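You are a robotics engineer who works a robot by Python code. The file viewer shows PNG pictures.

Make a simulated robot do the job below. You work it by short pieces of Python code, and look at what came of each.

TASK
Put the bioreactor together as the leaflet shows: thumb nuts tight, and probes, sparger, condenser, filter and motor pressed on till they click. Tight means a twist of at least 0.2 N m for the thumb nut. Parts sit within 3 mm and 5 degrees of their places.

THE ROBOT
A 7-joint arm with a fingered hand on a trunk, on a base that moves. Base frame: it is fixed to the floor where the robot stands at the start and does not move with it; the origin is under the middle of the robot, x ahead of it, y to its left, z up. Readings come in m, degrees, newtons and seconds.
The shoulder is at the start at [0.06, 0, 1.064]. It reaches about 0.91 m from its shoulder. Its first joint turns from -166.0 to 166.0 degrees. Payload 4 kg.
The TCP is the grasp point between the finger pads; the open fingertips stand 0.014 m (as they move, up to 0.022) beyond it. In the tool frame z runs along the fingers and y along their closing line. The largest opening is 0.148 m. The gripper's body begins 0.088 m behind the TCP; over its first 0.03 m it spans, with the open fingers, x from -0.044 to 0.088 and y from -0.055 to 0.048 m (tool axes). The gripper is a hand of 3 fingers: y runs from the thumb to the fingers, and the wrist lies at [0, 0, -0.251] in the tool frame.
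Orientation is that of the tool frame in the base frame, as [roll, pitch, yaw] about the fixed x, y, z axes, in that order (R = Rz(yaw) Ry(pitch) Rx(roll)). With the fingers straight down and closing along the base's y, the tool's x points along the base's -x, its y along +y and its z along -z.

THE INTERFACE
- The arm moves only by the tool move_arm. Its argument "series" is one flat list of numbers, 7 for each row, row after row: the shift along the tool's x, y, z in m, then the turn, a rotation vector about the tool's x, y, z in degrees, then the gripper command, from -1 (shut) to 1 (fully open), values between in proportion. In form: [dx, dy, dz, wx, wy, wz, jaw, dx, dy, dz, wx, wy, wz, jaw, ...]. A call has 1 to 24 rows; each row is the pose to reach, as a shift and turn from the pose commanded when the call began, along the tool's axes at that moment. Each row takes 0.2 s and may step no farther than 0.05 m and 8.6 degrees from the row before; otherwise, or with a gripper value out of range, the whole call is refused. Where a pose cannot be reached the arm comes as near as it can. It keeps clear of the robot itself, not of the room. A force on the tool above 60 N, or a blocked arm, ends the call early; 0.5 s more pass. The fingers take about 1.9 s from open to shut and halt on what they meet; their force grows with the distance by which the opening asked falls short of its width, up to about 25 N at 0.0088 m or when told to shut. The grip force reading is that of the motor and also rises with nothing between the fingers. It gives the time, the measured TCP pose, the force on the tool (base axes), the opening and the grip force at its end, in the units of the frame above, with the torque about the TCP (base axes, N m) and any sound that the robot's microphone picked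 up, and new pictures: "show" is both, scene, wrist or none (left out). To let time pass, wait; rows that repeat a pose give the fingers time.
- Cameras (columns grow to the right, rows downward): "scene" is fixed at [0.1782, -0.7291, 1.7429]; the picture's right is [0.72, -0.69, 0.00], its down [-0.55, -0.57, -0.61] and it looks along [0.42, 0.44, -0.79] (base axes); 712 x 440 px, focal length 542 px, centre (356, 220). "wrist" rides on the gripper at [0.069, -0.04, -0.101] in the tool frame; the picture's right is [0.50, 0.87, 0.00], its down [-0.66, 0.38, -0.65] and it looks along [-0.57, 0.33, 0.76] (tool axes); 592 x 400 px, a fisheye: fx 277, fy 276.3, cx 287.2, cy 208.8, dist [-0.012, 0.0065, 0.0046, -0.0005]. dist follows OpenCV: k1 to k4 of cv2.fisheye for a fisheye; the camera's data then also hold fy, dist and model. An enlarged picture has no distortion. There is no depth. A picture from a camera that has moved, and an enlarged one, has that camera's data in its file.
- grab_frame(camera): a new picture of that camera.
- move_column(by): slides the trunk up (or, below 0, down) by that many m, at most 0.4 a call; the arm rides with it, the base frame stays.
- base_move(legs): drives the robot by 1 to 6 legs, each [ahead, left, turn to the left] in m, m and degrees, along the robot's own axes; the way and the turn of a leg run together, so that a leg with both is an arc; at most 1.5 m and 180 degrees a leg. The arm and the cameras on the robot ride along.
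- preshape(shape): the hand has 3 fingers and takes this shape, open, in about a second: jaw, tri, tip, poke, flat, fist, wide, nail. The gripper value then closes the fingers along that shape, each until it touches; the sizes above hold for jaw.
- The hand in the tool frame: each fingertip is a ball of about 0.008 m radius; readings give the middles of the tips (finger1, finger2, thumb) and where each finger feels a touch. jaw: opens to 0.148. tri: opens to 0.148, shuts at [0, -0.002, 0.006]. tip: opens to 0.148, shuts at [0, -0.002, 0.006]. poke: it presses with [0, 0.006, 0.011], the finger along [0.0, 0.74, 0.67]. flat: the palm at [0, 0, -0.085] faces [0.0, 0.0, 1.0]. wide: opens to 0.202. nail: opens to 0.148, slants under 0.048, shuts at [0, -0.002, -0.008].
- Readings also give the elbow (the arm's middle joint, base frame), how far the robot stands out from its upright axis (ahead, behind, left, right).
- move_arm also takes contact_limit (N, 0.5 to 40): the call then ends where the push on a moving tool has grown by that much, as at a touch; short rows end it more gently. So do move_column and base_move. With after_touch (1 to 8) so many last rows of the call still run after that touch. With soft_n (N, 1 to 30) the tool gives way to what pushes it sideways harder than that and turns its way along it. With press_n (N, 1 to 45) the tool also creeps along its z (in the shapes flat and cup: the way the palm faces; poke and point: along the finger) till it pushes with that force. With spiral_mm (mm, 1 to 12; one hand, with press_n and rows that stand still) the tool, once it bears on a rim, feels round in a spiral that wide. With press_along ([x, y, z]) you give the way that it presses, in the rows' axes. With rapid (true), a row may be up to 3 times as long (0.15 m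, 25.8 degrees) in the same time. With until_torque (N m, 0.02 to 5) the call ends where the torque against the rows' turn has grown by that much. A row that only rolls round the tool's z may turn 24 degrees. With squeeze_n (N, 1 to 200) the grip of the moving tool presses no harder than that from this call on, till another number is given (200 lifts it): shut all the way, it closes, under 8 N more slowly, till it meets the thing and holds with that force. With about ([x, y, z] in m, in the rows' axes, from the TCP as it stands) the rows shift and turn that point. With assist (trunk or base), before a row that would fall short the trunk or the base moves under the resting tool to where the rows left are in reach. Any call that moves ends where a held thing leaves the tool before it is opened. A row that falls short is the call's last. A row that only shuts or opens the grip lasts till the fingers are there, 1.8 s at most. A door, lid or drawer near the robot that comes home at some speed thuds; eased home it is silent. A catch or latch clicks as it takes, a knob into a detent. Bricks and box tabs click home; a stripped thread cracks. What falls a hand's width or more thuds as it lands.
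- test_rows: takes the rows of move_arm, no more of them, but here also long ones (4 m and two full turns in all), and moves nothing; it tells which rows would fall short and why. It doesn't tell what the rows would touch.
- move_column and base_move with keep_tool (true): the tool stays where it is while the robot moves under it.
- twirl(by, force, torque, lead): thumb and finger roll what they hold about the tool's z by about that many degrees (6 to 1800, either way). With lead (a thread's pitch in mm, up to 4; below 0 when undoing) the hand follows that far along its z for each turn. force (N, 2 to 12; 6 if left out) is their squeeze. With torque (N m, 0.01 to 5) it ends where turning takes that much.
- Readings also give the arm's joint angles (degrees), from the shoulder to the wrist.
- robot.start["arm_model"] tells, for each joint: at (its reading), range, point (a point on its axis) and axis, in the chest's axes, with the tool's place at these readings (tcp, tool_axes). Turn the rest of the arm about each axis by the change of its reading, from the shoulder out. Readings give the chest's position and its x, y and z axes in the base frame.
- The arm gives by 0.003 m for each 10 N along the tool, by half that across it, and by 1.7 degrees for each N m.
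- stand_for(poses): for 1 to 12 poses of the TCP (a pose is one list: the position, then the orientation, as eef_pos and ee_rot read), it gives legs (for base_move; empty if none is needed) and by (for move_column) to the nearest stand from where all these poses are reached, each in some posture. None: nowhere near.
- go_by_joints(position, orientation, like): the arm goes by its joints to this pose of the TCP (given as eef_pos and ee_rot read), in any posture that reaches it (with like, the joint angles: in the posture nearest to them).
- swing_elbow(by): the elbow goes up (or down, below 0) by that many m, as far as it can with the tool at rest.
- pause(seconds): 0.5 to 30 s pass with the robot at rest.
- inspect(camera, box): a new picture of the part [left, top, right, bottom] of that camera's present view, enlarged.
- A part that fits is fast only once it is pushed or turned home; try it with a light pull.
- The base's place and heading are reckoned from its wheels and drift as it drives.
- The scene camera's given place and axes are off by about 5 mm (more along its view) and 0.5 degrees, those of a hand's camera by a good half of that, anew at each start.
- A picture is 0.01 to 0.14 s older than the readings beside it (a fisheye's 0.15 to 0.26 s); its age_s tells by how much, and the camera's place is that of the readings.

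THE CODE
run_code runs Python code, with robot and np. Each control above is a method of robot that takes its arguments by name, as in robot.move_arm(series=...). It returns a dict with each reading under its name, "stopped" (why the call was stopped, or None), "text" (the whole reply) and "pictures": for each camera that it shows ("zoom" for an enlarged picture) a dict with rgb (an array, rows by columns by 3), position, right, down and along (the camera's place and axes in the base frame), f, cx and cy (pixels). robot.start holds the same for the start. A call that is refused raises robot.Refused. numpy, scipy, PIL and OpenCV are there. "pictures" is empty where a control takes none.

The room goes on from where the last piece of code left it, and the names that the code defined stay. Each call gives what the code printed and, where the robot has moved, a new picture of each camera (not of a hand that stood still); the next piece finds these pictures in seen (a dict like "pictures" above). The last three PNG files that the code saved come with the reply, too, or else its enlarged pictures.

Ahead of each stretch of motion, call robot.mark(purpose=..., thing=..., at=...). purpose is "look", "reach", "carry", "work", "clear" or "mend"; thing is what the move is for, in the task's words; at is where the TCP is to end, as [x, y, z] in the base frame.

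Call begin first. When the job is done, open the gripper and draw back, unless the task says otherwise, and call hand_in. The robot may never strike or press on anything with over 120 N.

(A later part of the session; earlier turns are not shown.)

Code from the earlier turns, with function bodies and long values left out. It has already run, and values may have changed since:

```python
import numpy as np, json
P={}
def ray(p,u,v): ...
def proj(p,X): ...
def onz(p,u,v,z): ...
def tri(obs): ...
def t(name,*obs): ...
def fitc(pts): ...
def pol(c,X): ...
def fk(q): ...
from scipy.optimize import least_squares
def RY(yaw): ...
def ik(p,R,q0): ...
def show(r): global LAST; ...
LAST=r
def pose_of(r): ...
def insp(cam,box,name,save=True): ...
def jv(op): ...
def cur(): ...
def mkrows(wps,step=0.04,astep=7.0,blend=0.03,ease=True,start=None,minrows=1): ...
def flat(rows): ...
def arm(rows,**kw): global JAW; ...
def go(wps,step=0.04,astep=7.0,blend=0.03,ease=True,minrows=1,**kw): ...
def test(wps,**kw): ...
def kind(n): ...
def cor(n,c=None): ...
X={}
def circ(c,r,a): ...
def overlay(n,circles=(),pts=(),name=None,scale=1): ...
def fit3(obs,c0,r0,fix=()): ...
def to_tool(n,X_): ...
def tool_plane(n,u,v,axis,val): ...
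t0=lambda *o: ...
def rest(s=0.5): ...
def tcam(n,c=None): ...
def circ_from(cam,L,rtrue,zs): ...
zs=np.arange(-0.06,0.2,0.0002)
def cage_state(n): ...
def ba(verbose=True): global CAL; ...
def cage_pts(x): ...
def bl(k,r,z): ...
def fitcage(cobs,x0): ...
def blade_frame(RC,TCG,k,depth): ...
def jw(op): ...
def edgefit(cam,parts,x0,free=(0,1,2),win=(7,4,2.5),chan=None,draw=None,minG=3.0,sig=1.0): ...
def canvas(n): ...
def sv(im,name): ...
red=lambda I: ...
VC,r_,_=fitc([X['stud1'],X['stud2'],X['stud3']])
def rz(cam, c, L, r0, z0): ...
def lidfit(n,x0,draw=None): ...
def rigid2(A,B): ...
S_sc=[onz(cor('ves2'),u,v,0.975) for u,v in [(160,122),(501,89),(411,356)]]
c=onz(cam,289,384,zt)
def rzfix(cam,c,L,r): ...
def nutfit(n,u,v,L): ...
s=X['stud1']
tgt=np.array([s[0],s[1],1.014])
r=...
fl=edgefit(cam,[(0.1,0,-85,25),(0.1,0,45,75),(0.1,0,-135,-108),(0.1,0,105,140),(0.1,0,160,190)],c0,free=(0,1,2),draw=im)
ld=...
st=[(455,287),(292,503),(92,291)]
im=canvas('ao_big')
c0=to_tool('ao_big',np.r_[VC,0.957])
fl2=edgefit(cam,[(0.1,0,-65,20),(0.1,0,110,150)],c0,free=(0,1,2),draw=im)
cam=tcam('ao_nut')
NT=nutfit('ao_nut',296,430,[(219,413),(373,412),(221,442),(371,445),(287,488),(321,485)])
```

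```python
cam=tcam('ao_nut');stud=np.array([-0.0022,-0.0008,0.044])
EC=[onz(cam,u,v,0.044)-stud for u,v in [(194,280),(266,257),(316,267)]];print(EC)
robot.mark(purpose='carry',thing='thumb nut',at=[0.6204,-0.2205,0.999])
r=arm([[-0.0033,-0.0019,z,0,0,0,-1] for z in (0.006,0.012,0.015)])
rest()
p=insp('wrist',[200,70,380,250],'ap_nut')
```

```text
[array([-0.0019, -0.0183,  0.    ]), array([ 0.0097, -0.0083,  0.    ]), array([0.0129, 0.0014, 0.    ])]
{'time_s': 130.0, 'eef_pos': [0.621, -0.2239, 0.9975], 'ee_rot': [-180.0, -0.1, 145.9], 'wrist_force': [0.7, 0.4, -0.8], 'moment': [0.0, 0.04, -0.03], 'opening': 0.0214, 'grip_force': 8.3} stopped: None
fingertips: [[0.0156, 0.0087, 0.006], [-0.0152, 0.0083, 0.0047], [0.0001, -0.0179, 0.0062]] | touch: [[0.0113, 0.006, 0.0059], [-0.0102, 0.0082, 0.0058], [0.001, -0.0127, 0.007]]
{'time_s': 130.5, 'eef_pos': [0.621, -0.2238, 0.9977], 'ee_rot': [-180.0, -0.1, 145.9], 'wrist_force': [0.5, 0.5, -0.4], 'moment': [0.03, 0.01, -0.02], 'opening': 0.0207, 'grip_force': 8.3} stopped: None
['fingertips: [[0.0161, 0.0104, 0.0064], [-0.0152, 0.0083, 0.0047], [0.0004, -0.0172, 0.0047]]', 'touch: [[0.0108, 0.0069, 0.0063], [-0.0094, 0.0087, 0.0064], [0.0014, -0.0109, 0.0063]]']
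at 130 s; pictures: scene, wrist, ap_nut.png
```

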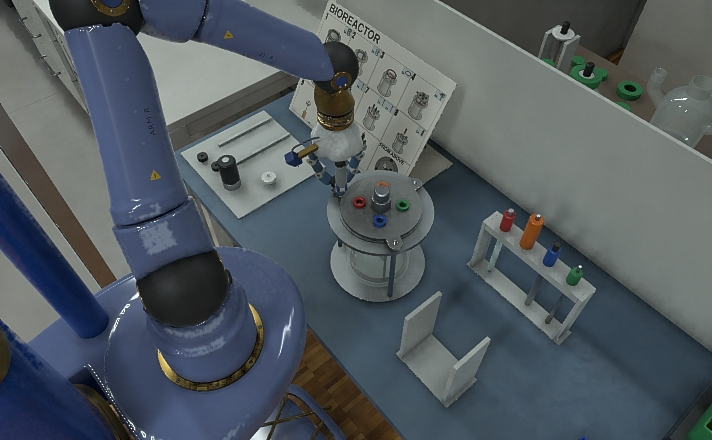

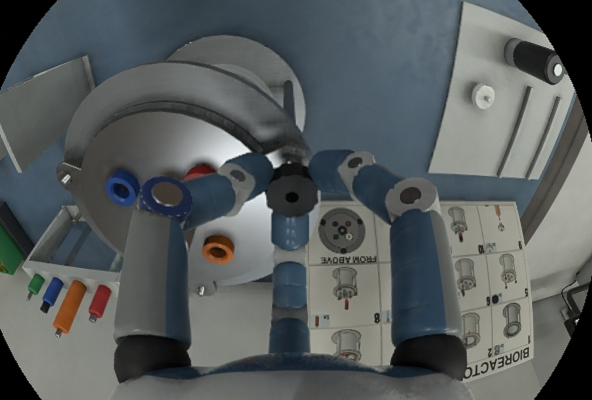

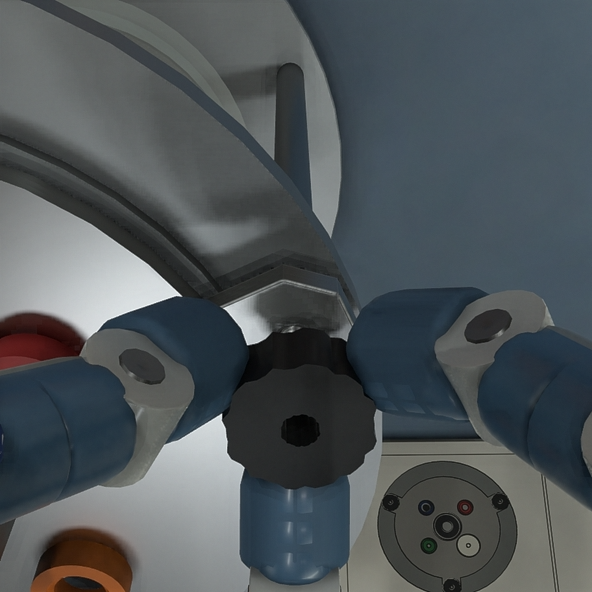

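```python
p=insp('wrist',[60,30,340,300],'ap_big',0)
cam=tcam('ap_big');c0=to_tool('ap_big',np.r_[VC,0.957]);print(c0)
fl3=edgefit(cam,[(0.1,0,-65,20),(0.1,0,110,150)],[-0.0718,-0.0483,0.040],free=(0,1,2));print('flange',fl3,'stud',fl3[0][:2]+[0.0725,0.0498])
cam=tcam('ap_nut');zl=fl3[0][2]-0.0124
print(zl,[onz(cam,u,v,zl)-e for (u,v),e in zip([(281,280),(337,292)],EC[1:])])
print('nut',onz(cam,300,430,0.0026))
```

```text
[-0.0704 -0.0475  0.0406]
flange (array([-0.0715, -0.0487,  0.0416,  0.    ,  0.    ,  0.    ]), 0.22, 39) stud [0.001  0.0011]
0.02916265714767327 [array([0.0017, 0.0004, 0.0292]), array([0.0016, 0.0008, 0.0292])]
nut [0.0014 0.0017 0.0026]
at 130 s; pictures: 274_zoom.png
```

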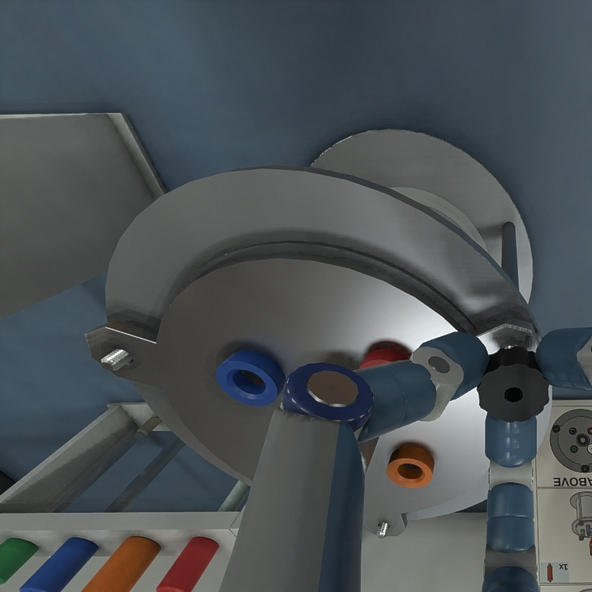

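```python
robot.mark(purpose='carry',thing='thumb nut',at=[0.6204,-0.2225,0.993])
r=arm([[0,-0.0009,z,0,0,0,-1] for z in (0.001,0.002,0.003,0.004,0.005,0.006,0.007,0.008,0.009,0.010)],contact_limit=3)
rest()
p=insp('wrist',[200,70,380,250],'aq_nut')
p=insp('wrist',[60,30,340,300],'aq_big',0)
fl4=edgefit(tcam('aq_big'),[(0.1,0,-65,20),(0.1,0,110,150)],[-0.0715,-0.0478,0.037],free=(0,1,2));print('flange',fl4,'stud',fl4[0][:2]+[0.0725,0.0498])
p=insp('scene',[315,150,385,215],'aq_s')
```

```text
{'time_s': 133.2, 'eef_pos': [0.6218, -0.2231, 0.9901], 'ee_rot': [-180.0, -0.1, 145.9], 'wrist_force': [-1.3, -0.3, -1.8], 'moment': [-0.03, 0.03, -0.01], 'opening': 0.021, 'grip_force': 8.1} stopped: stopped in row 10: the force on the tool changed by as much as was asked; the commanded pose now lies on the row's line, as far along as the tool got
fingertips: [[0.0161, 0.0104, 0.0064], [-0.0152, 0.0083, 0.0047], [-0.0002, -0.0171, 0.0058]] | touch: [[0.0124, 0.007, 0.0062], [-0.0105, 0.0078, 0.0057], [0.001, -0.0121, 0.0062]] | stopped in row 10: the force on the tool changed by as much as was asked; the commanded pose now lies on the row's line, as far along as the tool got
{'time_s': 133.7, 'eef_pos': [0.6218, -0.2231, 0.9901], 'ee_rot': [-180.0, -0.1, 145.9], 'wrist_force': [-0.7, 0.6, -2.0], 'moment': [-0.01, -0.03, 0.0], 'opening': 0.021, 'grip_force': 7.9} stopped: None
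['fingertips: [[0.0161, 0.0104, 0.0064], [-0.0152, 0.0083, 0.0047], [-0.0002, -0.0171, 0.0058]]', 'touch: [[0.0114, 0.0073, 0.0055], [-0.0086, 0.0082, 0.0053], [0.0012, -0.0117, 0.0061]]']
flange (array([-0.0711, -0.0485,  0.0327,  0.    ,  0.    ,  0.    ]), 0.19, 37) stud [0.0014 0.0013]
at 134 s; pictures: scene, wrist, aq_nut.png, aq_s.png
```

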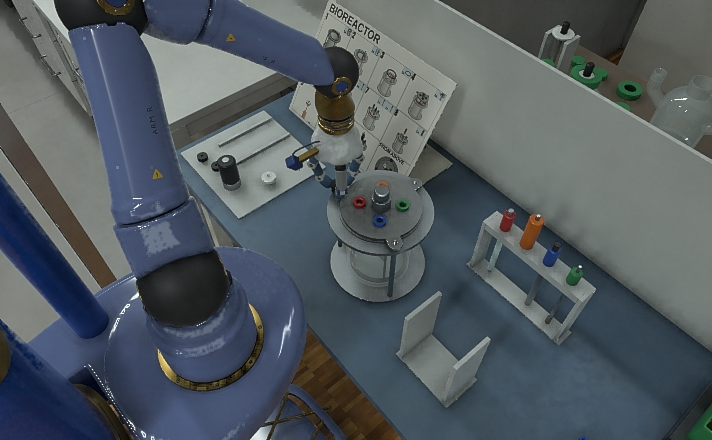

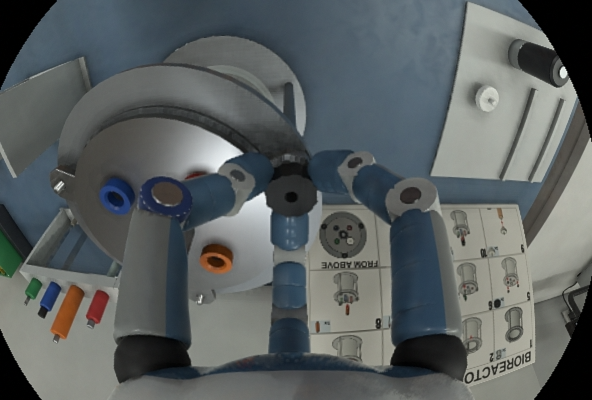

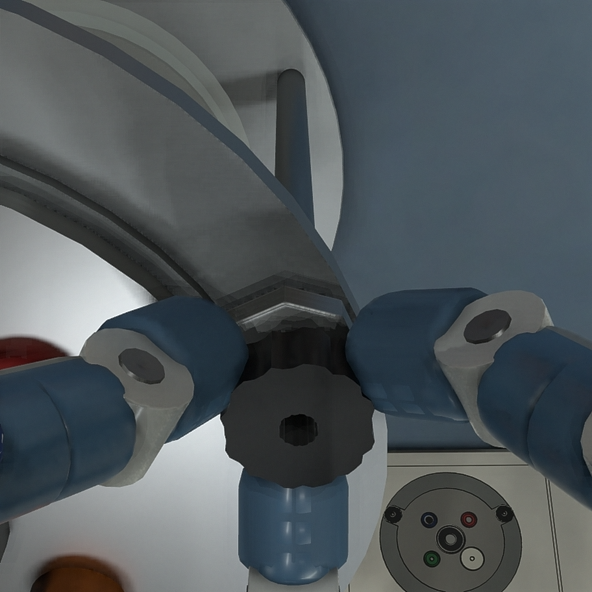

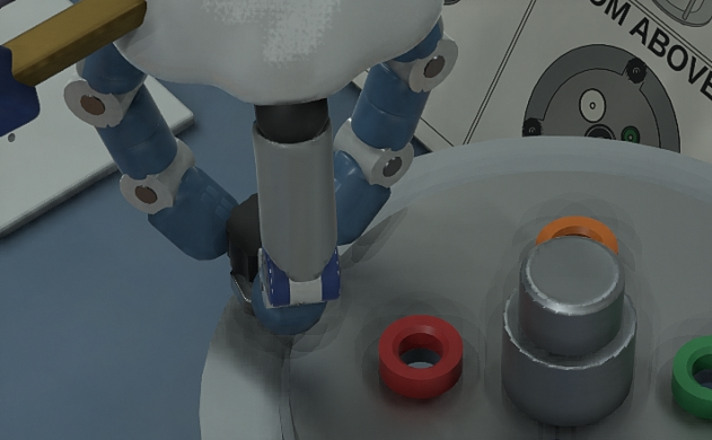

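```python
robot.mark(purpose='work',thing='thumb nut',at=[0.6218,-0.2231,0.988])
r=robot.twirl(by=1440,force=8,torque=0.3,lead=1.0);LAST=r;print(r['text'])
p=insp('wrist',[200,70,380,250],'ar_nut')
p=insp('scene',[315,150,385,215],'ar_s')
```

```text
time_s: 194.9
eef_pos: [0.6227, -0.2224, 0.9859]
ee_rot: [-178.8, 0.2, -115.1]
wrist_force: [0.4, -0.9, -0.1]
mean force: [-1.13, -0.31, 0.06]
moment: [-0.02, -0.01, -0.01]
opening: 0.0309
grip_force: 0.1
shape: tip
fingertips: [[0.0203, 0.0123, 0.006], [-0.0201, 0.0115, 0.0059], [0.0007, -0.0229, 0.0042]]
joint angles: [-77.6, 44.2, -79.3, 125.1, 53.6, 57.6, 172.5]
elbow: [0.3603, -0.0947, 1.3861]
trunk travel left (down, up): [-0.584, 0.006]
robot x, y, heading: [0.207, -0.3219, -0.3]
stands out: [0.473, 0.346, 0.312, 0.31]
chest position: [0.2118, -0.3192, 1.1485]
chest axes: [[1.0, 0.0005, 0.0], [-0.0005, 1.0, -0.0001], [0.0, 0.0001, 1.0]]
fingers rolled: 1160.0
strokes: 7
at 195 s; pictures: scene, wrist, ar_nut.png, ar_s.png
```

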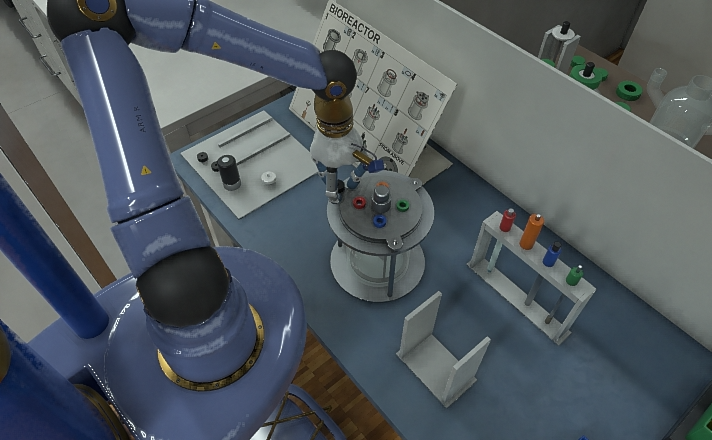

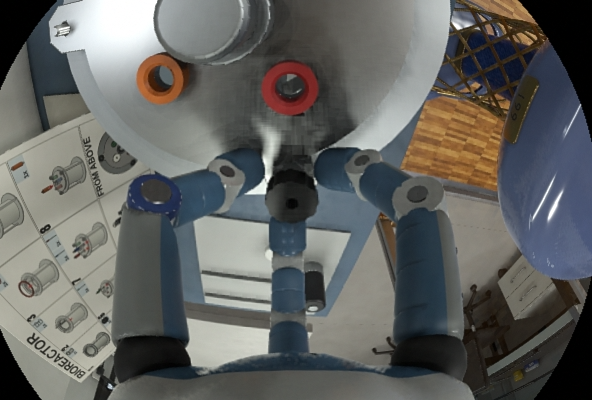

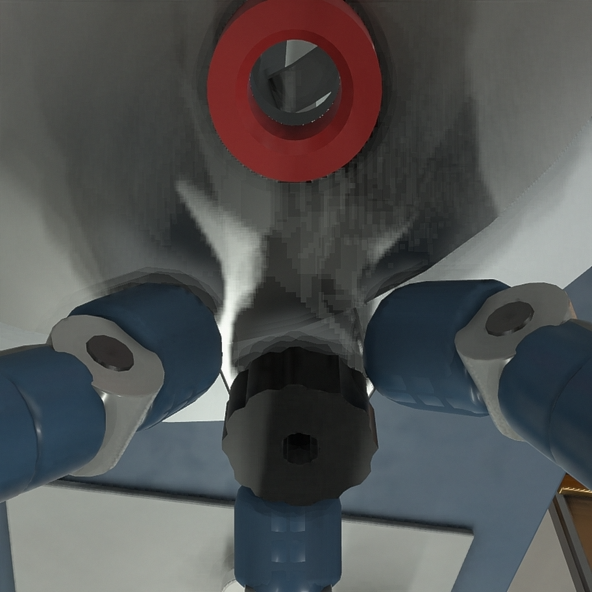

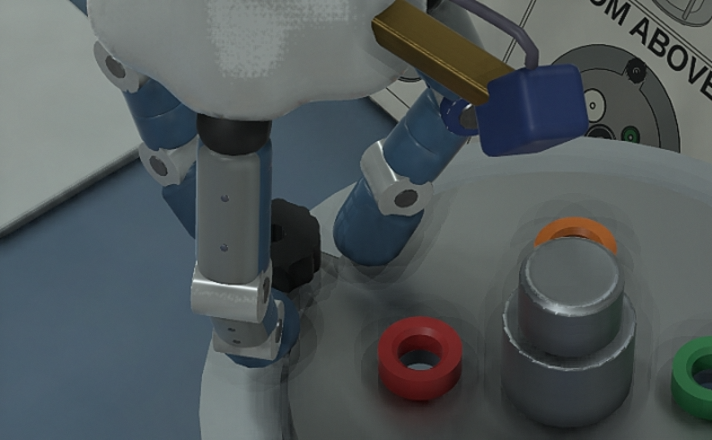

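```python
print(r['stopped'],[k for k in r.keys()])
JAW=jv(0.031)
rest()
p=insp('wrist',[200,70,380,250],'as_nut',0)
p=insp('wrist',[40,0,470,260],'as_big',0)
cam=tcam('as_big');im=canvas('as_big');c0=to_tool('as_big',np.r_[VC,0.957]);print(c0)
fl=edgefit(cam,[(0.1,0,0,110),(0.1,0,205,300)],c0,free=(0,1,2,3,4),draw=im,win=(9,5,2.5));print('flange',fl);sv(im,'fit')
cam=tcam('as_nut')
print('nut',nutfit('as_nut',299,447,[(222,430),(377,430),(223,460),(374,462),(285,505),(322,503)]),[onz(cam,299,447,z) for z in (-0.001,0.0,0.001)])
sv(P['as_nut']['rgb'],'as_nut')
```

```text
None ['stopped', 'text', 'time_s', 'eef_pos', 'ee_rot', 'wrist_force', 'mean force', 'moment', 'opening', 'grip_force', 'shape', 'fingertips', 'joint angles', 'elbow', 'trunk travel left (down, up)', 'robot x, y, heading', 'stands out', 'chest position', 'chest axes', 'fingers rolled', 'strokes', 'pictures']
{'time_s': 195.4, 'eef_pos': [0.6227, -0.2224, 0.9859], 'ee_rot': [-178.8, 0.2, -115.1], 'wrist_force': [0.5, 0.0, -0.1], 'moment': [-0.01, -0.01, 0.01], 'opening': 0.0314, 'grip_force': 0.0} stopped: None
['fingertips: [[0.0203, 0.0123, 0.006], [-0.0201, 0.0115, 0.0059], [0.0007, -0.0229, 0.0042]]']
[ 0.0601 -0.0605  0.03  ]
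flange (array([ 0.0601, -0.0614,  0.0296, -0.0258, -0.0051,  0.    ]), 0.21, 47)
nut [ 0.0007  0.0019 -0.001 ] [array([ 0.0007,  0.0019, -0.001 ]), array([-0.    ,  0.0023,  0.    ]), array([-0.0007,  0.0028,  0.001 ])]
at 195 s; pictures: scene, wrist, fit.png, as_nut.png
```

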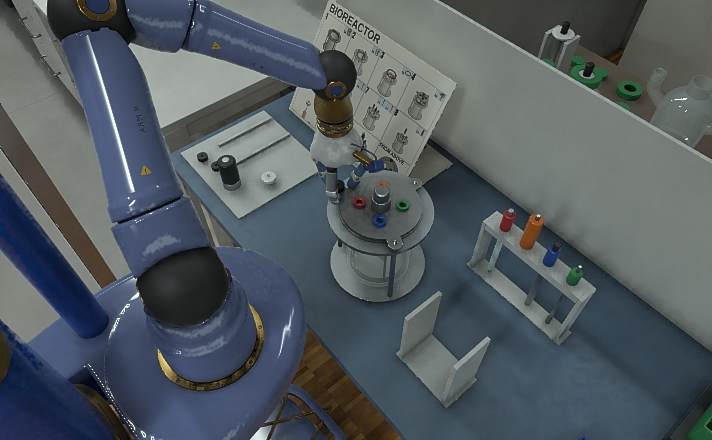

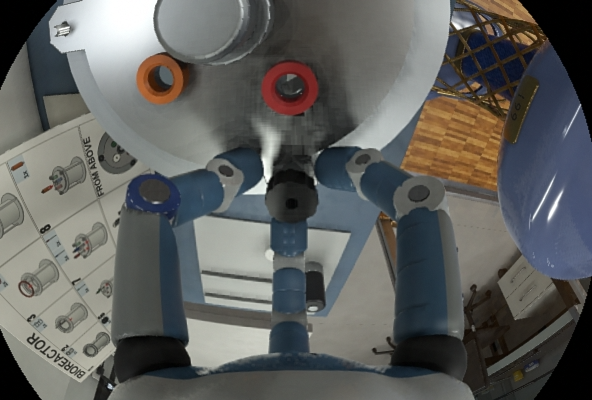

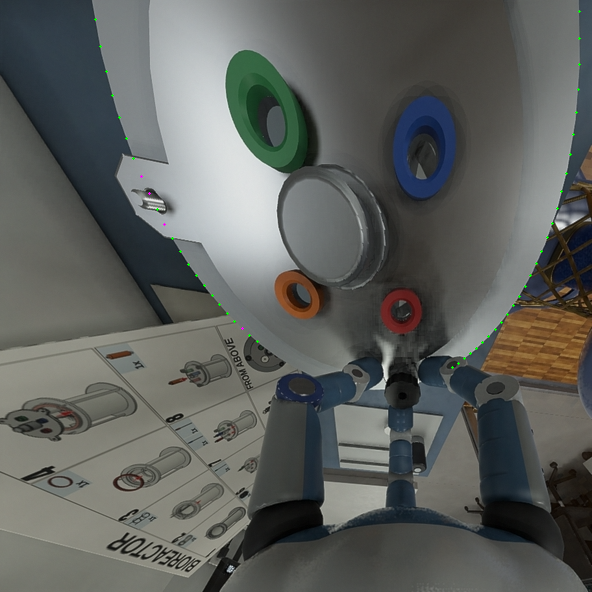

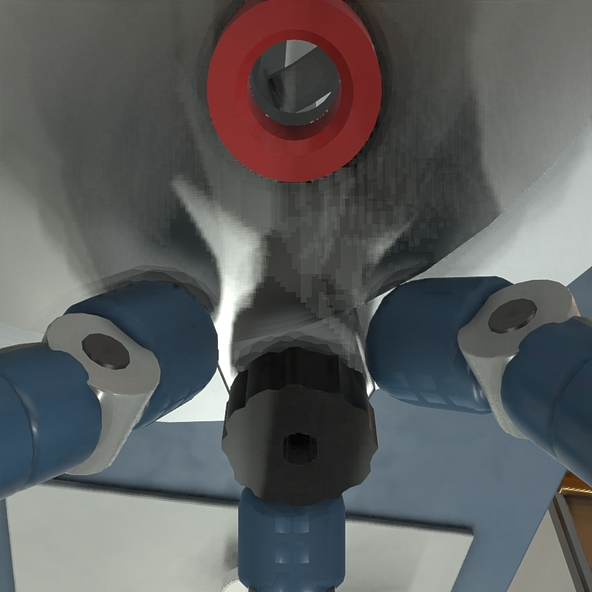

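```python
robot.mark(purpose='work',thing='thumb nut',at=[0.6215,-0.2225,0.988])
rows=[[0,0,-0.0025,0,0,0,jv(0.038)]]+[[0,0,-0.0025,0,0,-a,jv(0.038)] for a in (12,34,57,80,103,126,149,172,195,218,240,254,260)]
r=arm(rows);print(r['joint angles'])
rest()
p=insp('wrist',[200,70,380,250],'at_nut')
p=insp('wrist',[60,30,340,300],'at_big',0)
fl=edgefit(tcam('at_big'),[(0.1,0,-65,20),(0.1,0,110,150)],to_tool('at_big',np.r_[VC,0.957]),free=(0,1,2),win=(9,5,2.5));print('flange',fl)
```

```text
{'time_s': 198.6, 'eef_pos': [0.6209, -0.2232, 0.9873], 'ee_rot': [179.5, 1.0, 145.2], 'wrist_force': [-0.2, 0.7, 0.6], 'moment': [0.05, -0.01, 0.0], 'opening': 0.039, 'grip_force': 0.0} stopped: None
fingertips: [[0.024, 0.0133, 0.006], [-0.0228, 0.0129, 0.0067], [0.0001, -0.027, 0.0047]]
[-37.5, 16.4, -24.3, 125.0, 10.0, 39.5, -48.8]
{'time_s': 199.1, 'eef_pos': [0.6206, -0.2231, 0.9873], 'ee_rot': [179.4, 0.9, 145.1], 'wrist_force': [0.5, -0.3, -0.7], 'moment': [0.01, -0.01, -0.01], 'opening': 0.039, 'grip_force': 0.0} stopped: None
['fingertips: [[0.024, 0.0133, 0.006], [-0.0228, 0.0129, 0.0067], [0.0001, -0.027, 0.0047]]']
flange (array([-0.0722, -0.0495,  0.0324,  0.    ,  0.    ,  0.    ]), 0.58, 38)
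at 199 s; pictures: scene, wrist, at_nut.png
```

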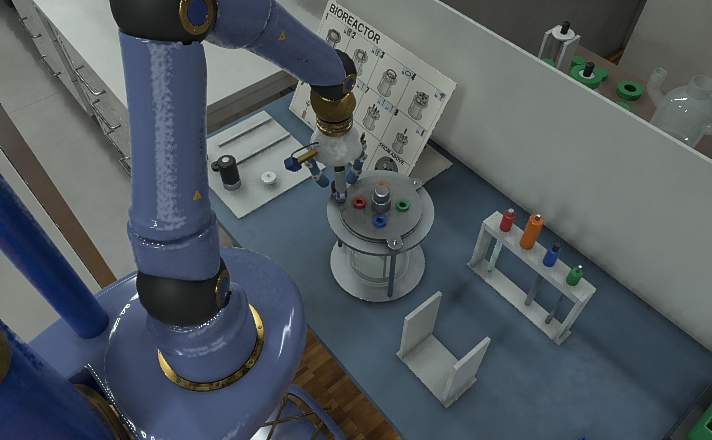

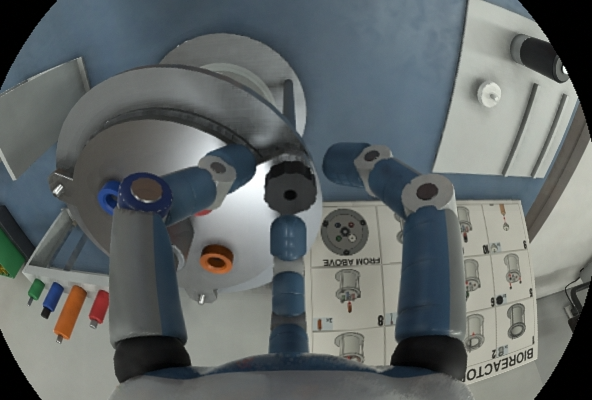

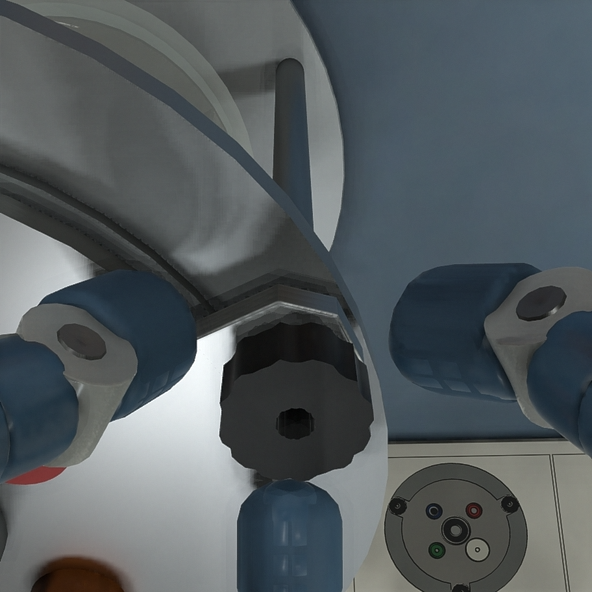

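```python
p0,R0=cur();NT=onz(tcam('at_nut'),295,424,0.003);print(NT)
robot.mark(purpose='work',thing='thumb nut',at=[0.6205,-0.2225,0.988])
pn=p0+R0@np.array([NT[0]-0.0007,NT[1]+0.0002,0])
r=go([([pn[0],pn[1],0.9875],145.1,None)])
r=arm([[0,0,0,0,0,0,-1]],squeeze_n=14)
r=arm([[0,0,0.0004*a/144,0,0,a,-1] for a in np.arange(1,25)*6.0],until_torque=0.25)
rest()
```

```text
[0.0018 0.0005 0.003 ]
{'time_s': 199.8, 'eef_pos': [0.6213, -0.2213, 0.9882], 'ee_rot': [-179.5, 0.2, 145.0], 'wrist_force': [0.1, 0.7, 0.4], 'moment': [-0.02, -0.01, -0.01], 'opening': 0.039, 'grip_force': 0.1} stopped: None
fingertips: [[0.024, 0.0133, 0.006], [-0.0228, 0.0129, 0.0067], [0.0001, -0.027, 0.0047]]
{'time_s': 201.0, 'eef_pos': [0.6221, -0.2216, 0.9873], 'ee_rot': [-179.4, 0.2, 145.0], 'wrist_force': [-0.8, -0.4, 0.4], 'moment': [0.0, 0.0, -0.03], 'opening': 0.0212, 'grip_force': 10.0} stopped: None
mean force: [-0.26, 0.11, 0.43] | fingertips: [[0.0156, 0.0091, 0.0063], [-0.015, 0.0081, 0.0059], [-0.0005, -0.0184, 0.0066]] | touch: [[0.0117, 0.0071, 0.0057], [-0.0096, 0.0057, 0.0062], [-0.0008, -0.0133, 0.0061]]
{'time_s': 206.4, 'eef_pos': [0.6223, -0.2216, 0.9873], 'ee_rot': [179.6, 0.3, 1.1], 'wrist_force': [-1.3, -0.2, 0.0], 'moment': [-0.02, 0.0, 0.03], 'opening': 0.0209, 'grip_force': 10.2} stopped: None
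fingertips: [[0.0155, 0.0094, 0.0058], [-0.0161, 0.0089, 0.0064], [-0.0005, -0.0184, 0.0066]] | touch: [[0.01, 0.007, 0.0062], [-0.0119, 0.0054, 0.0059], [-0.0011, -0.0125, 0.0063]]
{'time_s': 206.9, 'eef_pos': [0.6223, -0.2216, 0.9873], 'ee_rot': [179.6, 0.3, 1.2], 'wrist_force': [-0.9, 0.2, -0.7], 'moment': [0.0, 0.01, 0.04], 'opening': 0.0209, 'grip_force': 10.3} stopped: None
['fingertips: [[0.0155, 0.0094, 0.0058], [-0.0161, 0.0089, 0.0064], [-0.0005, -0.0184, 0.0066]]', 'touch: [[0.0104, 0.0072, 0.006], [-0.0105, 0.0048, 0.0064], [-0.0006, -0.0123, 0.0058]]']
at 207 s; pictures: scene, wrist
```

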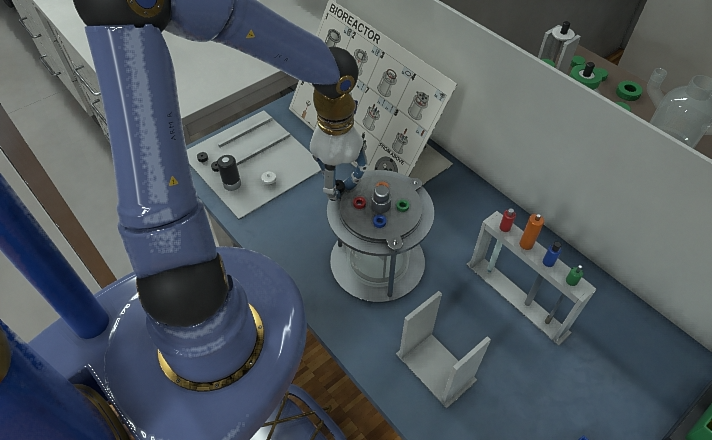

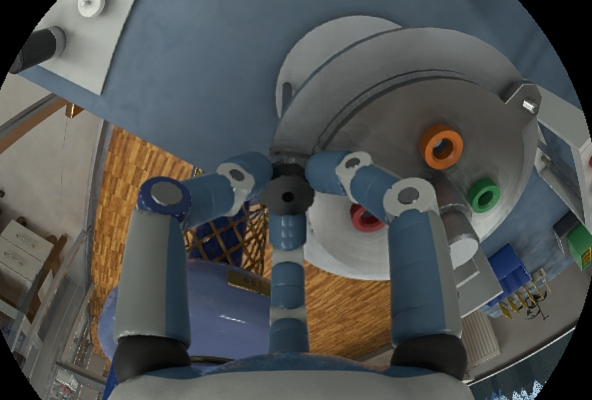

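```python
print(LAST['joint angles'])
p=insp('scene',[322,170,362,205],'au_s')
p=insp('scene',[192,145,228,178],'au_n')
p=insp('wrist',[230,120,350,240],'au_nut')
p=insp('wrist',[240,10,560,300],'au_big',0)
fl=edgefit(tcam('au_big'),[(0.1,0,-110,-5),(0.1,0,130,170)],to_tool('au_big',np.r_[VC,0.957]),free=(0,1,2),win=(9,5,2.5));print('flange',fl)
```

```text
[-64.7, 26.1, -57.5, 123.9, 30.8, 46.0, 76.4]
flange (array([0.0307, 0.0809, 0.0315, 0.    , 0.    , 0.    ]), 0.29, 35)
at 207 s; pictures: au_s.png, au_n.png, au_nut.png
```

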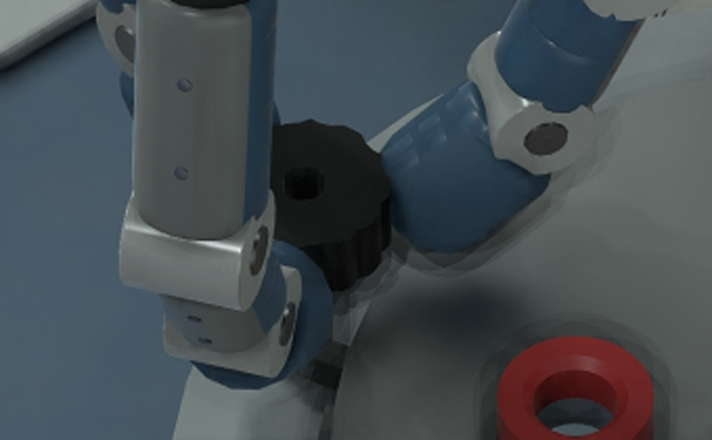

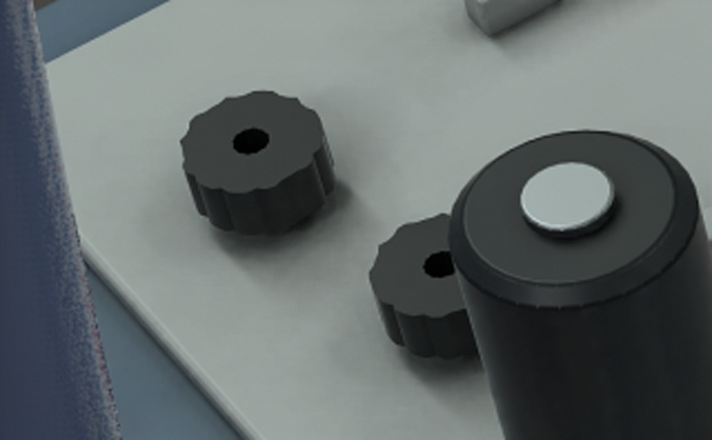

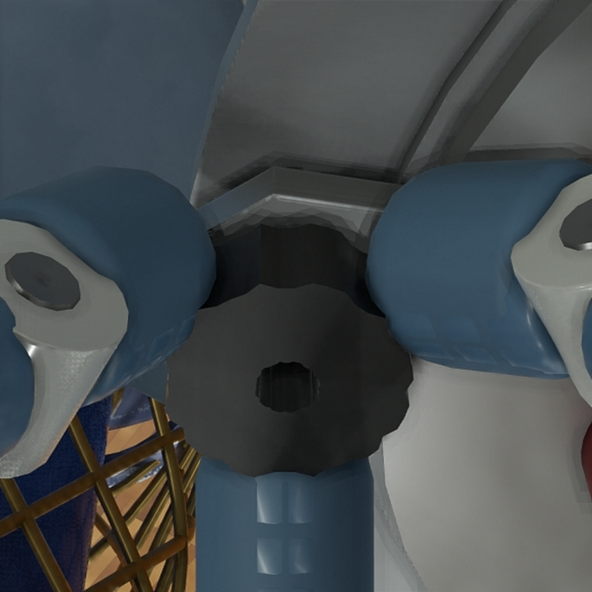

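```python
def zaxis(cam,u,v,xy):
    o,d=ray(cam,u,v);t_=np.dot(np.array(xy)[:2]-o[:2],d[:2])/np.dot(d[:2],d[:2]);q=o+t_*d;return round(q[2],4),round(float(np.linalg.norm(q[:2]-np.array(xy)[:2]))*1000,1)
print('nut top',zaxis(cor('au_s'),304,183,S_sc[0]),'ear top',zaxis(cor('al_s'),173,132,S_sc[0]),'stud top',zaxis(cor('ves2'),160,122,S_sc[0]))
a=onz(cor('au_n'),251,140,0.80);print('head bottom',rzfix(cor('au_n'),a,[(255,236),(210,226),(300,226)],0.013))
print('tray corner z', X['tray_c3'],X['tray_c1'])
print('nut in tool',nutfit('au_nut',288,386,[(166,375),(413,375),(410,395),(250,474),(310,474),(182,438)]))
```

```text
nut top (np.float64(0.9844), 0.1) ear top (np.float64(0.9689), 0.8) stud top (np.float64(0.9754), 0.1)
head bottom 0.7882490656401069
tray corner z [ 0.7541 -0.0233  0.7829] [0.5223 0.2605 0.7813]
nut in tool [-0.0012  0.0013  0.0054]
at 207 s; pictures: none, as the robot has not moved
```

```python
def turn(deg,step=8,tq=0.25,lead=0.001):
    n=int(np.ceil(deg/step));a=np.linspace(0,deg,n+1)[1:]
    r=arm([[0,0,lead*x/360,0,0,x,-1] for x in a],until_torque=tq);print(r['joint angles']);return r
robot.mark(purpose='work',thing='thumb nut',at=[0.622,-0.2216,0.987])
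r=turn(88)
rest()
```

```text
{'time_s': 209.6, 'eef_pos': [0.621, -0.2229, 0.9877], 'ee_rot': [-180.0, -0.1, -87.1], 'wrist_force': [-1.1, 0.2, -0.3], 'moment': [-0.02, 0.0, 0.09], 'opening': 0.0203, 'grip_force': 14.4} stopped: None
fingertips: [[0.0155, 0.0094, 0.0058], [-0.0152, 0.0088, 0.0064], [-0.0004, -0.0168, 0.0062]] | touch: [[0.0105, 0.0081, 0.0058], [-0.013, 0.0062, 0.0061], [-0.0007, -0.0124, 0.0059]]
[-75.8, 40.5, -75.9, 124.3, 49.3, 55.9, 148.2]
{'time_s': 210.1, 'eef_pos': [0.621, -0.2228, 0.9878], 'ee_rot': [180.0, -0.2, -86.9], 'wrist_force': [-0.8, 0.0, 0.6], 'moment': [-0.01, 0.02, 0.03], 'opening': 0.0205, 'grip_force': 9.7} stopped: None
['fingertips: [[0.0153, 0.0085, 0.0051], [-0.0152, 0.0088, 0.0064], [0.0005, -0.0181, 0.0047]]', 'touch: [[0.0094, 0.0078, 0.0056], [-0.0105, 0.0062, 0.0057], [-0.0006, -0.012, 0.0051]]']
at 210 s; pictures: scene, wrist
```

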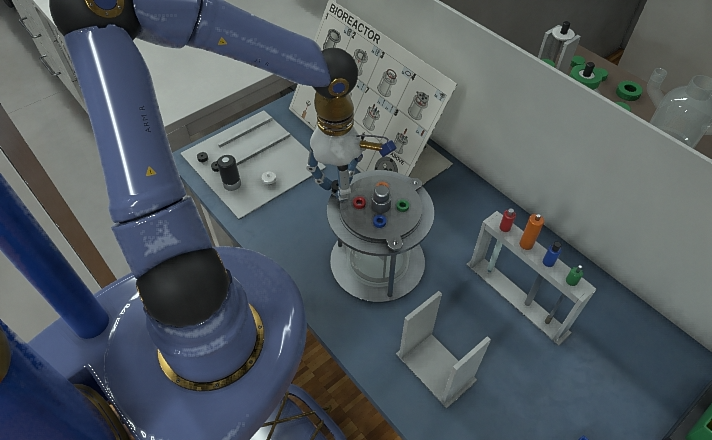

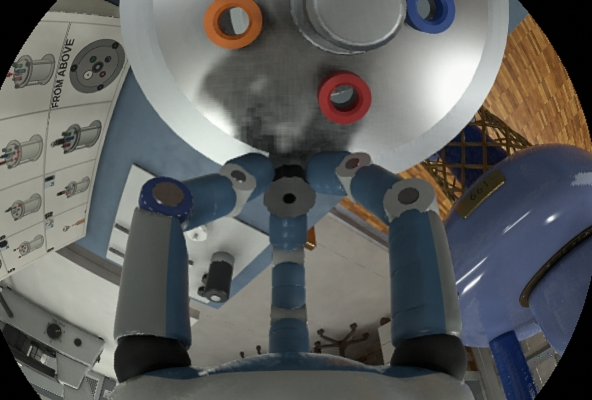

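```python
def unwind(deg,op=0.038):
    n=int(np.ceil(deg/23))+1;w=np.ones(n);w[0]=0.5;w[-1]=0.5;a=np.cumsum(w)/w.sum()*deg
    r=arm([[0,0,0,0,0,0,jv(op)]]+[[0,0,0,0,0,-x,jv(op)] for x in a]+[[0,0,0,0,0,-deg,-1]]);print(r['joint angles']);return r
r=unwind(240)
r=turn(240,step=10)
rest()
```

```text
{'time_s': 215.5, 'eef_pos': [0.6215, -0.2228, 0.9875], 'ee_rot': [-179.9, 0.3, 153.0], 'wrist_force': [0.8, -0.8, 0.1], 'moment': [-0.01, 0.03, 0.02], 'opening': 0.0199, 'grip_force': 14.2} stopped: None
fingertips: [[0.0161, 0.0094, 0.0065], [-0.0138, 0.0086, 0.0055], [-0.0006, -0.0177, 0.0058]] | touch: [[0.0107, 0.0075, 0.0066], [-0.0086, 0.006, 0.0067], [0.0016, -0.0133, 0.0064]]
[-34.9, 16.8, -21.5, 124.3, 8.9, 40.3, -55.5]
{'time_s': 220.9, 'eef_pos': [0.621, -0.2215, 0.9852], 'ee_rot': [180.0, -0.1, -86.5], 'wrist_force': [-0.5, -0.3, -0.3], 'moment': [0.0, 0.05, 0.2], 'opening': 0.02, 'grip_force': 14.0} stopped: None
fingertips: [[0.015, 0.0083, 0.0048], [-0.0154, 0.0095, 0.0055], [-0.0002, -0.0169, 0.0058]] | touch: [[0.0097, 0.0079, 0.0046], [-0.0112, 0.0065, 0.0068], [-0.0003, -0.0119, 0.0044]]
[-75.8, 40.1, -75.6, 124.3, 48.8, 55.6, 148.0]
{'time_s': 221.4, 'eef_pos': [0.621, -0.2219, 0.9852], 'ee_rot': [179.9, -0.3, -86.7], 'wrist_force': [-0.4, -2.2, -0.6], 'moment': [0.06, 0.05, 0.2], 'opening': 0.0203, 'grip_force': 14.4} stopped: None
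['fingertips: [[0.0141, 0.009, 0.0053], [-0.0158, 0.0095, 0.0055], [-0.0002, -0.0169, 0.0058]]', 'touch: [[0.0096, 0.0083, 0.0051], [-0.0115, 0.0066, 0.0051], [-0.0013, -0.0119, 0.0041]]']
at 221 s; pictures: scene, wrist
```

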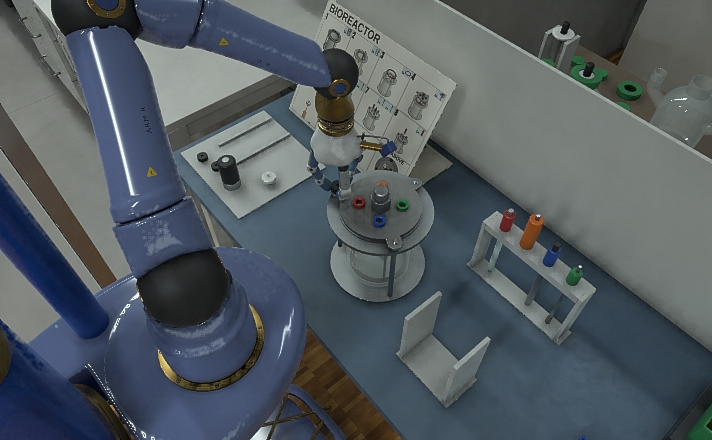

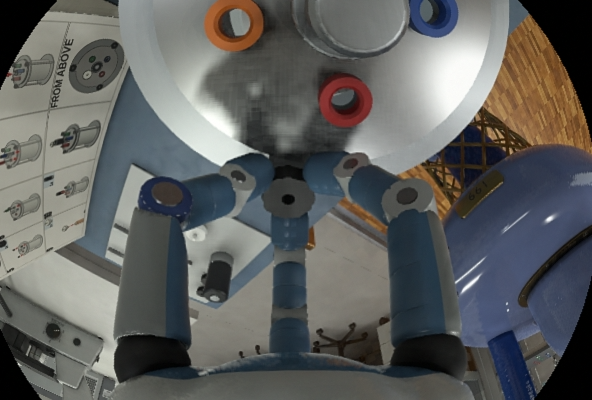

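```python
r=unwind(240)
r=arm([[0,0,0,0,0,x,-1] for x in np.arange(1,25)*4.0],until_torque=0.3,squeeze_n=22);print(r['joint angles'])
rest()
```

```text
{'time_s': 226.6, 'eef_pos': [0.6215, -0.2215, 0.9851], 'ee_rot': [-179.8, 0.0, 152.9], 'wrist_force': [0.5, -0.7, 0.3], 'moment': [0.03, 0.02, 0.01], 'opening': 0.02, 'grip_force': 13.8} stopped: None
fingertips: [[0.0162, 0.0087, 0.0065], [-0.0138, 0.008, 0.0044], [-0.0002, -0.0169, 0.0058]] | touch: [[0.0119, 0.0072, 0.006], [-0.0087, 0.0056, 0.0048], [0.0021, -0.0122, 0.0048]]
[-36.1, 17.2, -23.0, 124.3, 9.9, 40.3, -56.4]
{'time_s': 233.4, 'eef_pos': [0.6197, -0.2196, 0.9857], 'ee_rot': [179.8, 0.4, 57.3], 'wrist_force': [-1.0, 4.4, -0.1], 'moment': [-0.03, 0.04, 0.17], 'opening': 0.02, 'grip_force': 22.2} stopped: None
fingertips: [[0.0144, 0.0078, 0.0043], [-0.0156, 0.0082, 0.0063], [-0.0002, -0.0169, 0.0058]] | touch: [[0.0091, 0.0073, 0.0045], [-0.0112, 0.0068, 0.0065], [-0.0005, -0.0117, 0.0054]]
[-53.7, 20.9, -43.1, 124.2, 20.7, 42.3, 29.6]
{'time_s': 233.9, 'eef_pos': [0.6197, -0.2196, 0.9858], 'ee_rot': [179.8, 0.4, 57.2], 'wrist_force': [-2.0, 4.1, -0.9], 'moment': [-0.01, 0.03, 0.22], 'opening': 0.02, 'grip_force': 22.2} stopped: None
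['fingertips: [[0.0144, 0.0078, 0.0043], [-0.0156, 0.0082, 0.0063], [-0.0002, -0.0169, 0.0058]]', 'touch: [[0.0086, 0.0068, 0.0047], [-0.0122, 0.0062, 0.0062], [-0.0019, -0.012, 0.0044]]']
at 234 s; pictures: scene, wrist
```

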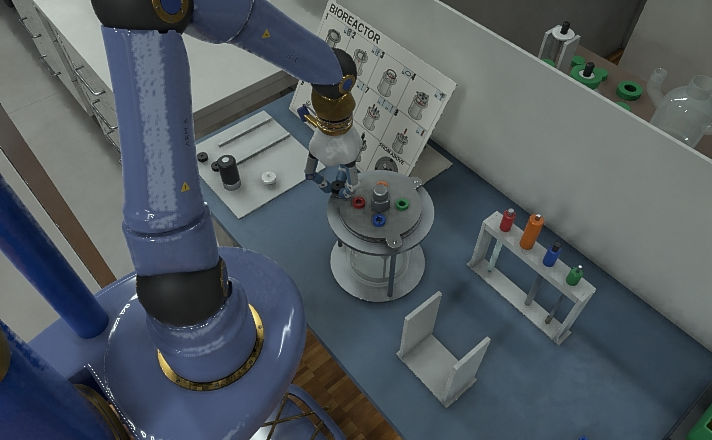

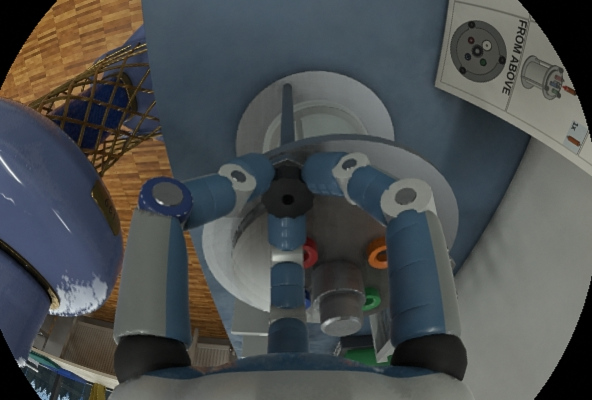

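```python
p=insp('scene',[320,160,440,260],'av_s')
p=insp('scene',[320,160,440,310],'av_s2')
```

```text
at 234 s; pictures: av_s.png, av_s2.png
```

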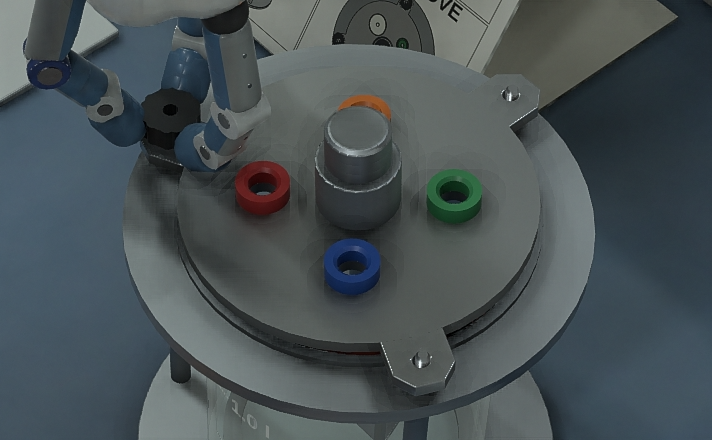

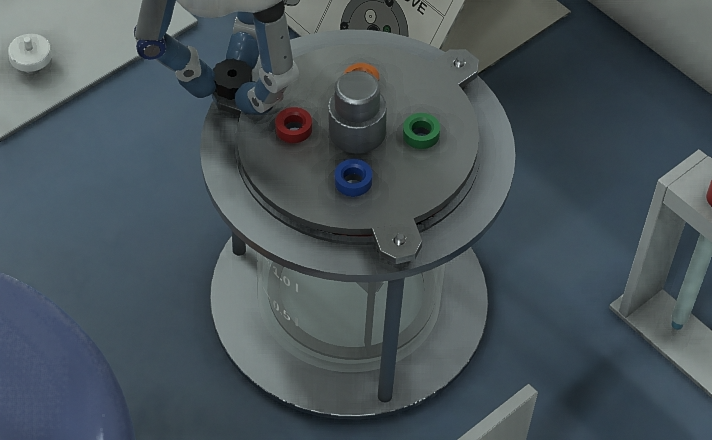

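```python
robot.mark(purpose='mend',thing='thumb nut',at=[0.6207,-0.2212,0.986])
p0,R0=cur();d=R0.T@np.array([-0.0002,0.0005,0])
a=np.r_[5,14,26,40,54,68,82,96,110,124,138,150,160,165]
r=arm([[d[0],d[1],-0.001*x/360,0,0,-x,-1] for x in a],squeeze_n=14);print(r['joint angles'])
rest()
p=insp('scene',[320,160,440,260],'aw_s')
```

```text
{'time_s': 237.2, 'eef_pos': [0.6227, -0.2205, 0.9867], 'ee_rot': [-179.9, -0.1, -138.1], 'wrist_force': [7.1, 5.0, -0.4], 'moment': [-0.01, 0.01, -0.11], 'opening': 0.0195, 'grip_force': 14.0} stopped: None
fingertips: [[0.0184, 0.01, 0.0051], [-0.0122, 0.0079, 0.0052], [0.0006, -0.0163, 0.0049]] | touch: [[0.014, 0.0071, 0.0063], [-0.0067, 0.0067, 0.0052], [0.0008, -0.0107, 0.0045]]
[-24.8, 16.3, -10.2, 123.9, 4.3, 40.1, -120.0]
{'time_s': 237.7, 'eef_pos': [0.623, -0.2206, 0.9866], 'ee_rot': [-180.0, -0.1, -138.1], 'wrist_force': [5.8, 6.3, -0.4], 'moment': [-0.03, 0.0, -0.11], 'opening': 0.0196, 'grip_force': 14.2} stopped: None
['fingertips: [[0.0184, 0.01, 0.0051], [-0.0122, 0.0079, 0.0052], [0.0006, -0.0163, 0.0049]]', 'touch: [[0.0141, 0.0072, 0.0053], [-0.0067, 0.007, 0.0058], [0.0009, -0.0115, 0.0049]]']
at 238 s; pictures: scene, wrist, aw_s.png
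```

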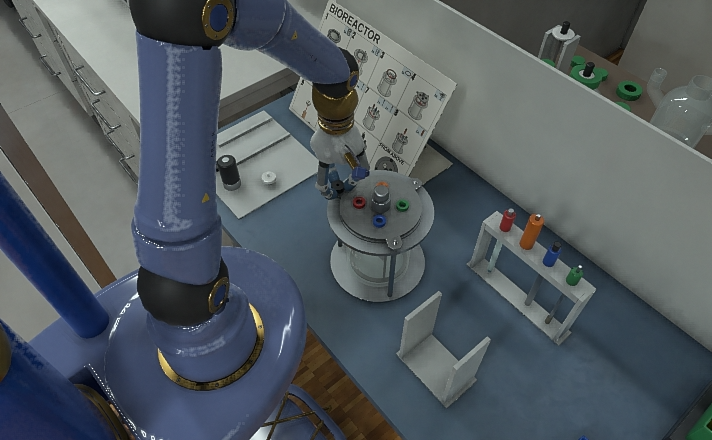

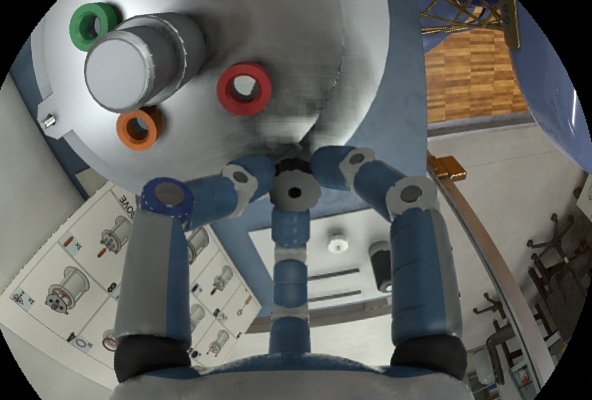

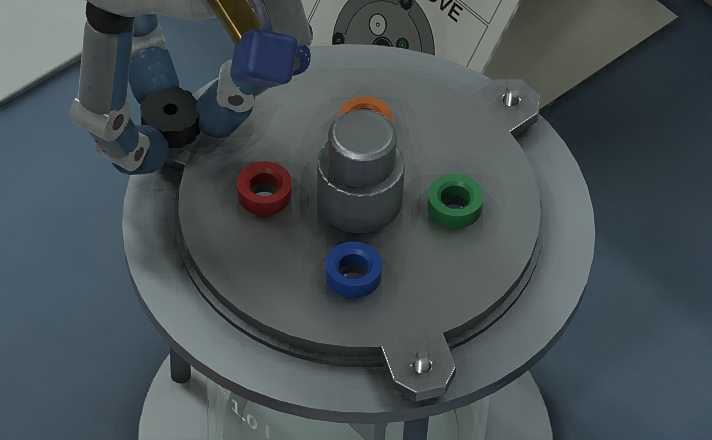

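```python
robot.mark(purpose='clear',thing='thumb nut',at=[0.62,-0.21,1.03])
r=arm([[0,0,0,0,0,0,jv(0.042)]])
nA=X['nutA']
robot.mark(purpose='reach',thing='thumb nut',at=[nA[0],nA[1],0.829])
wps=[([0.621,-0.218,1.035],None,None),([0.57,0.10,0.97],238,None),([nA[0],nA[1],0.90],238,None),([nA[0],nA[1],0.829],238,None)]
test(wps,blend=0.03)
r=go(wps,blend=0.03);print(r['joint angles'])
rest()
p=insp('wrist',[200,60,380,240],'ax_nut')
```

```text
{'time_s': 240.4, 'eef_pos': [0.624, -0.2188, 0.9852], 'ee_rot': [179.8, -0.1, -138.6], 'wrist_force': [0.5, 0.8, 0.1], 'moment': [0.01, -0.03, 0.05], 'opening': 0.0412, 'grip_force': 0.1} stopped: None
mean force: [0.1, 0.49, 0.33] | fingertips: [[0.0257, 0.0138, 0.0061], [-0.024, 0.0146, 0.0065], [0.0004, -0.0294, 0.0067]] | touch: [-, -, [0.0006, -0.0305, 0.0152]]
16 every row is in reach
fingertips at the last pose, as now bent (base frame): [[0.518, 0.179, 0.822], [0.543, 0.222, 0.822], [0.568, 0.179, 0.822]]
{'time_s': 244.2, 'eef_pos': [0.5419, 0.1933, 0.8272], 'ee_rot': [-179.6, -0.2, -121.4], 'wrist_force': [0.1, 0.1, -0.3], 'moment': [-0.02, 0.04, -0.01], 'opening': 0.0415, 'grip_force': 0.1} stopped: None
fingertips: [[0.0257, 0.0138, 0.0061], [-0.0253, 0.0146, 0.0058], [0.0004, -0.0294, 0.0067]]
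[-61.4, 62.9, 1.7, 69.3, -2.4, 48.1, -84.7]
{'time_s': 244.7, 'eef_pos': [0.5424, 0.1932, 0.8275], 'ee_rot': [-179.6, -0.2, -121.4], 'wrist_force': [0.3, 0.1, 0.2], 'moment': [0.02, 0.0, 0.04], 'opening': 0.0415, 'grip_force': 0.1} stopped: None
['fingertips: [[0.0257, 0.0138, 0.0061], [-0.0253, 0.0146, 0.0058], [0.0004, -0.0294, 0.0067]]']
at 245 s; pictures: scene, wrist, ax_nut.png
```

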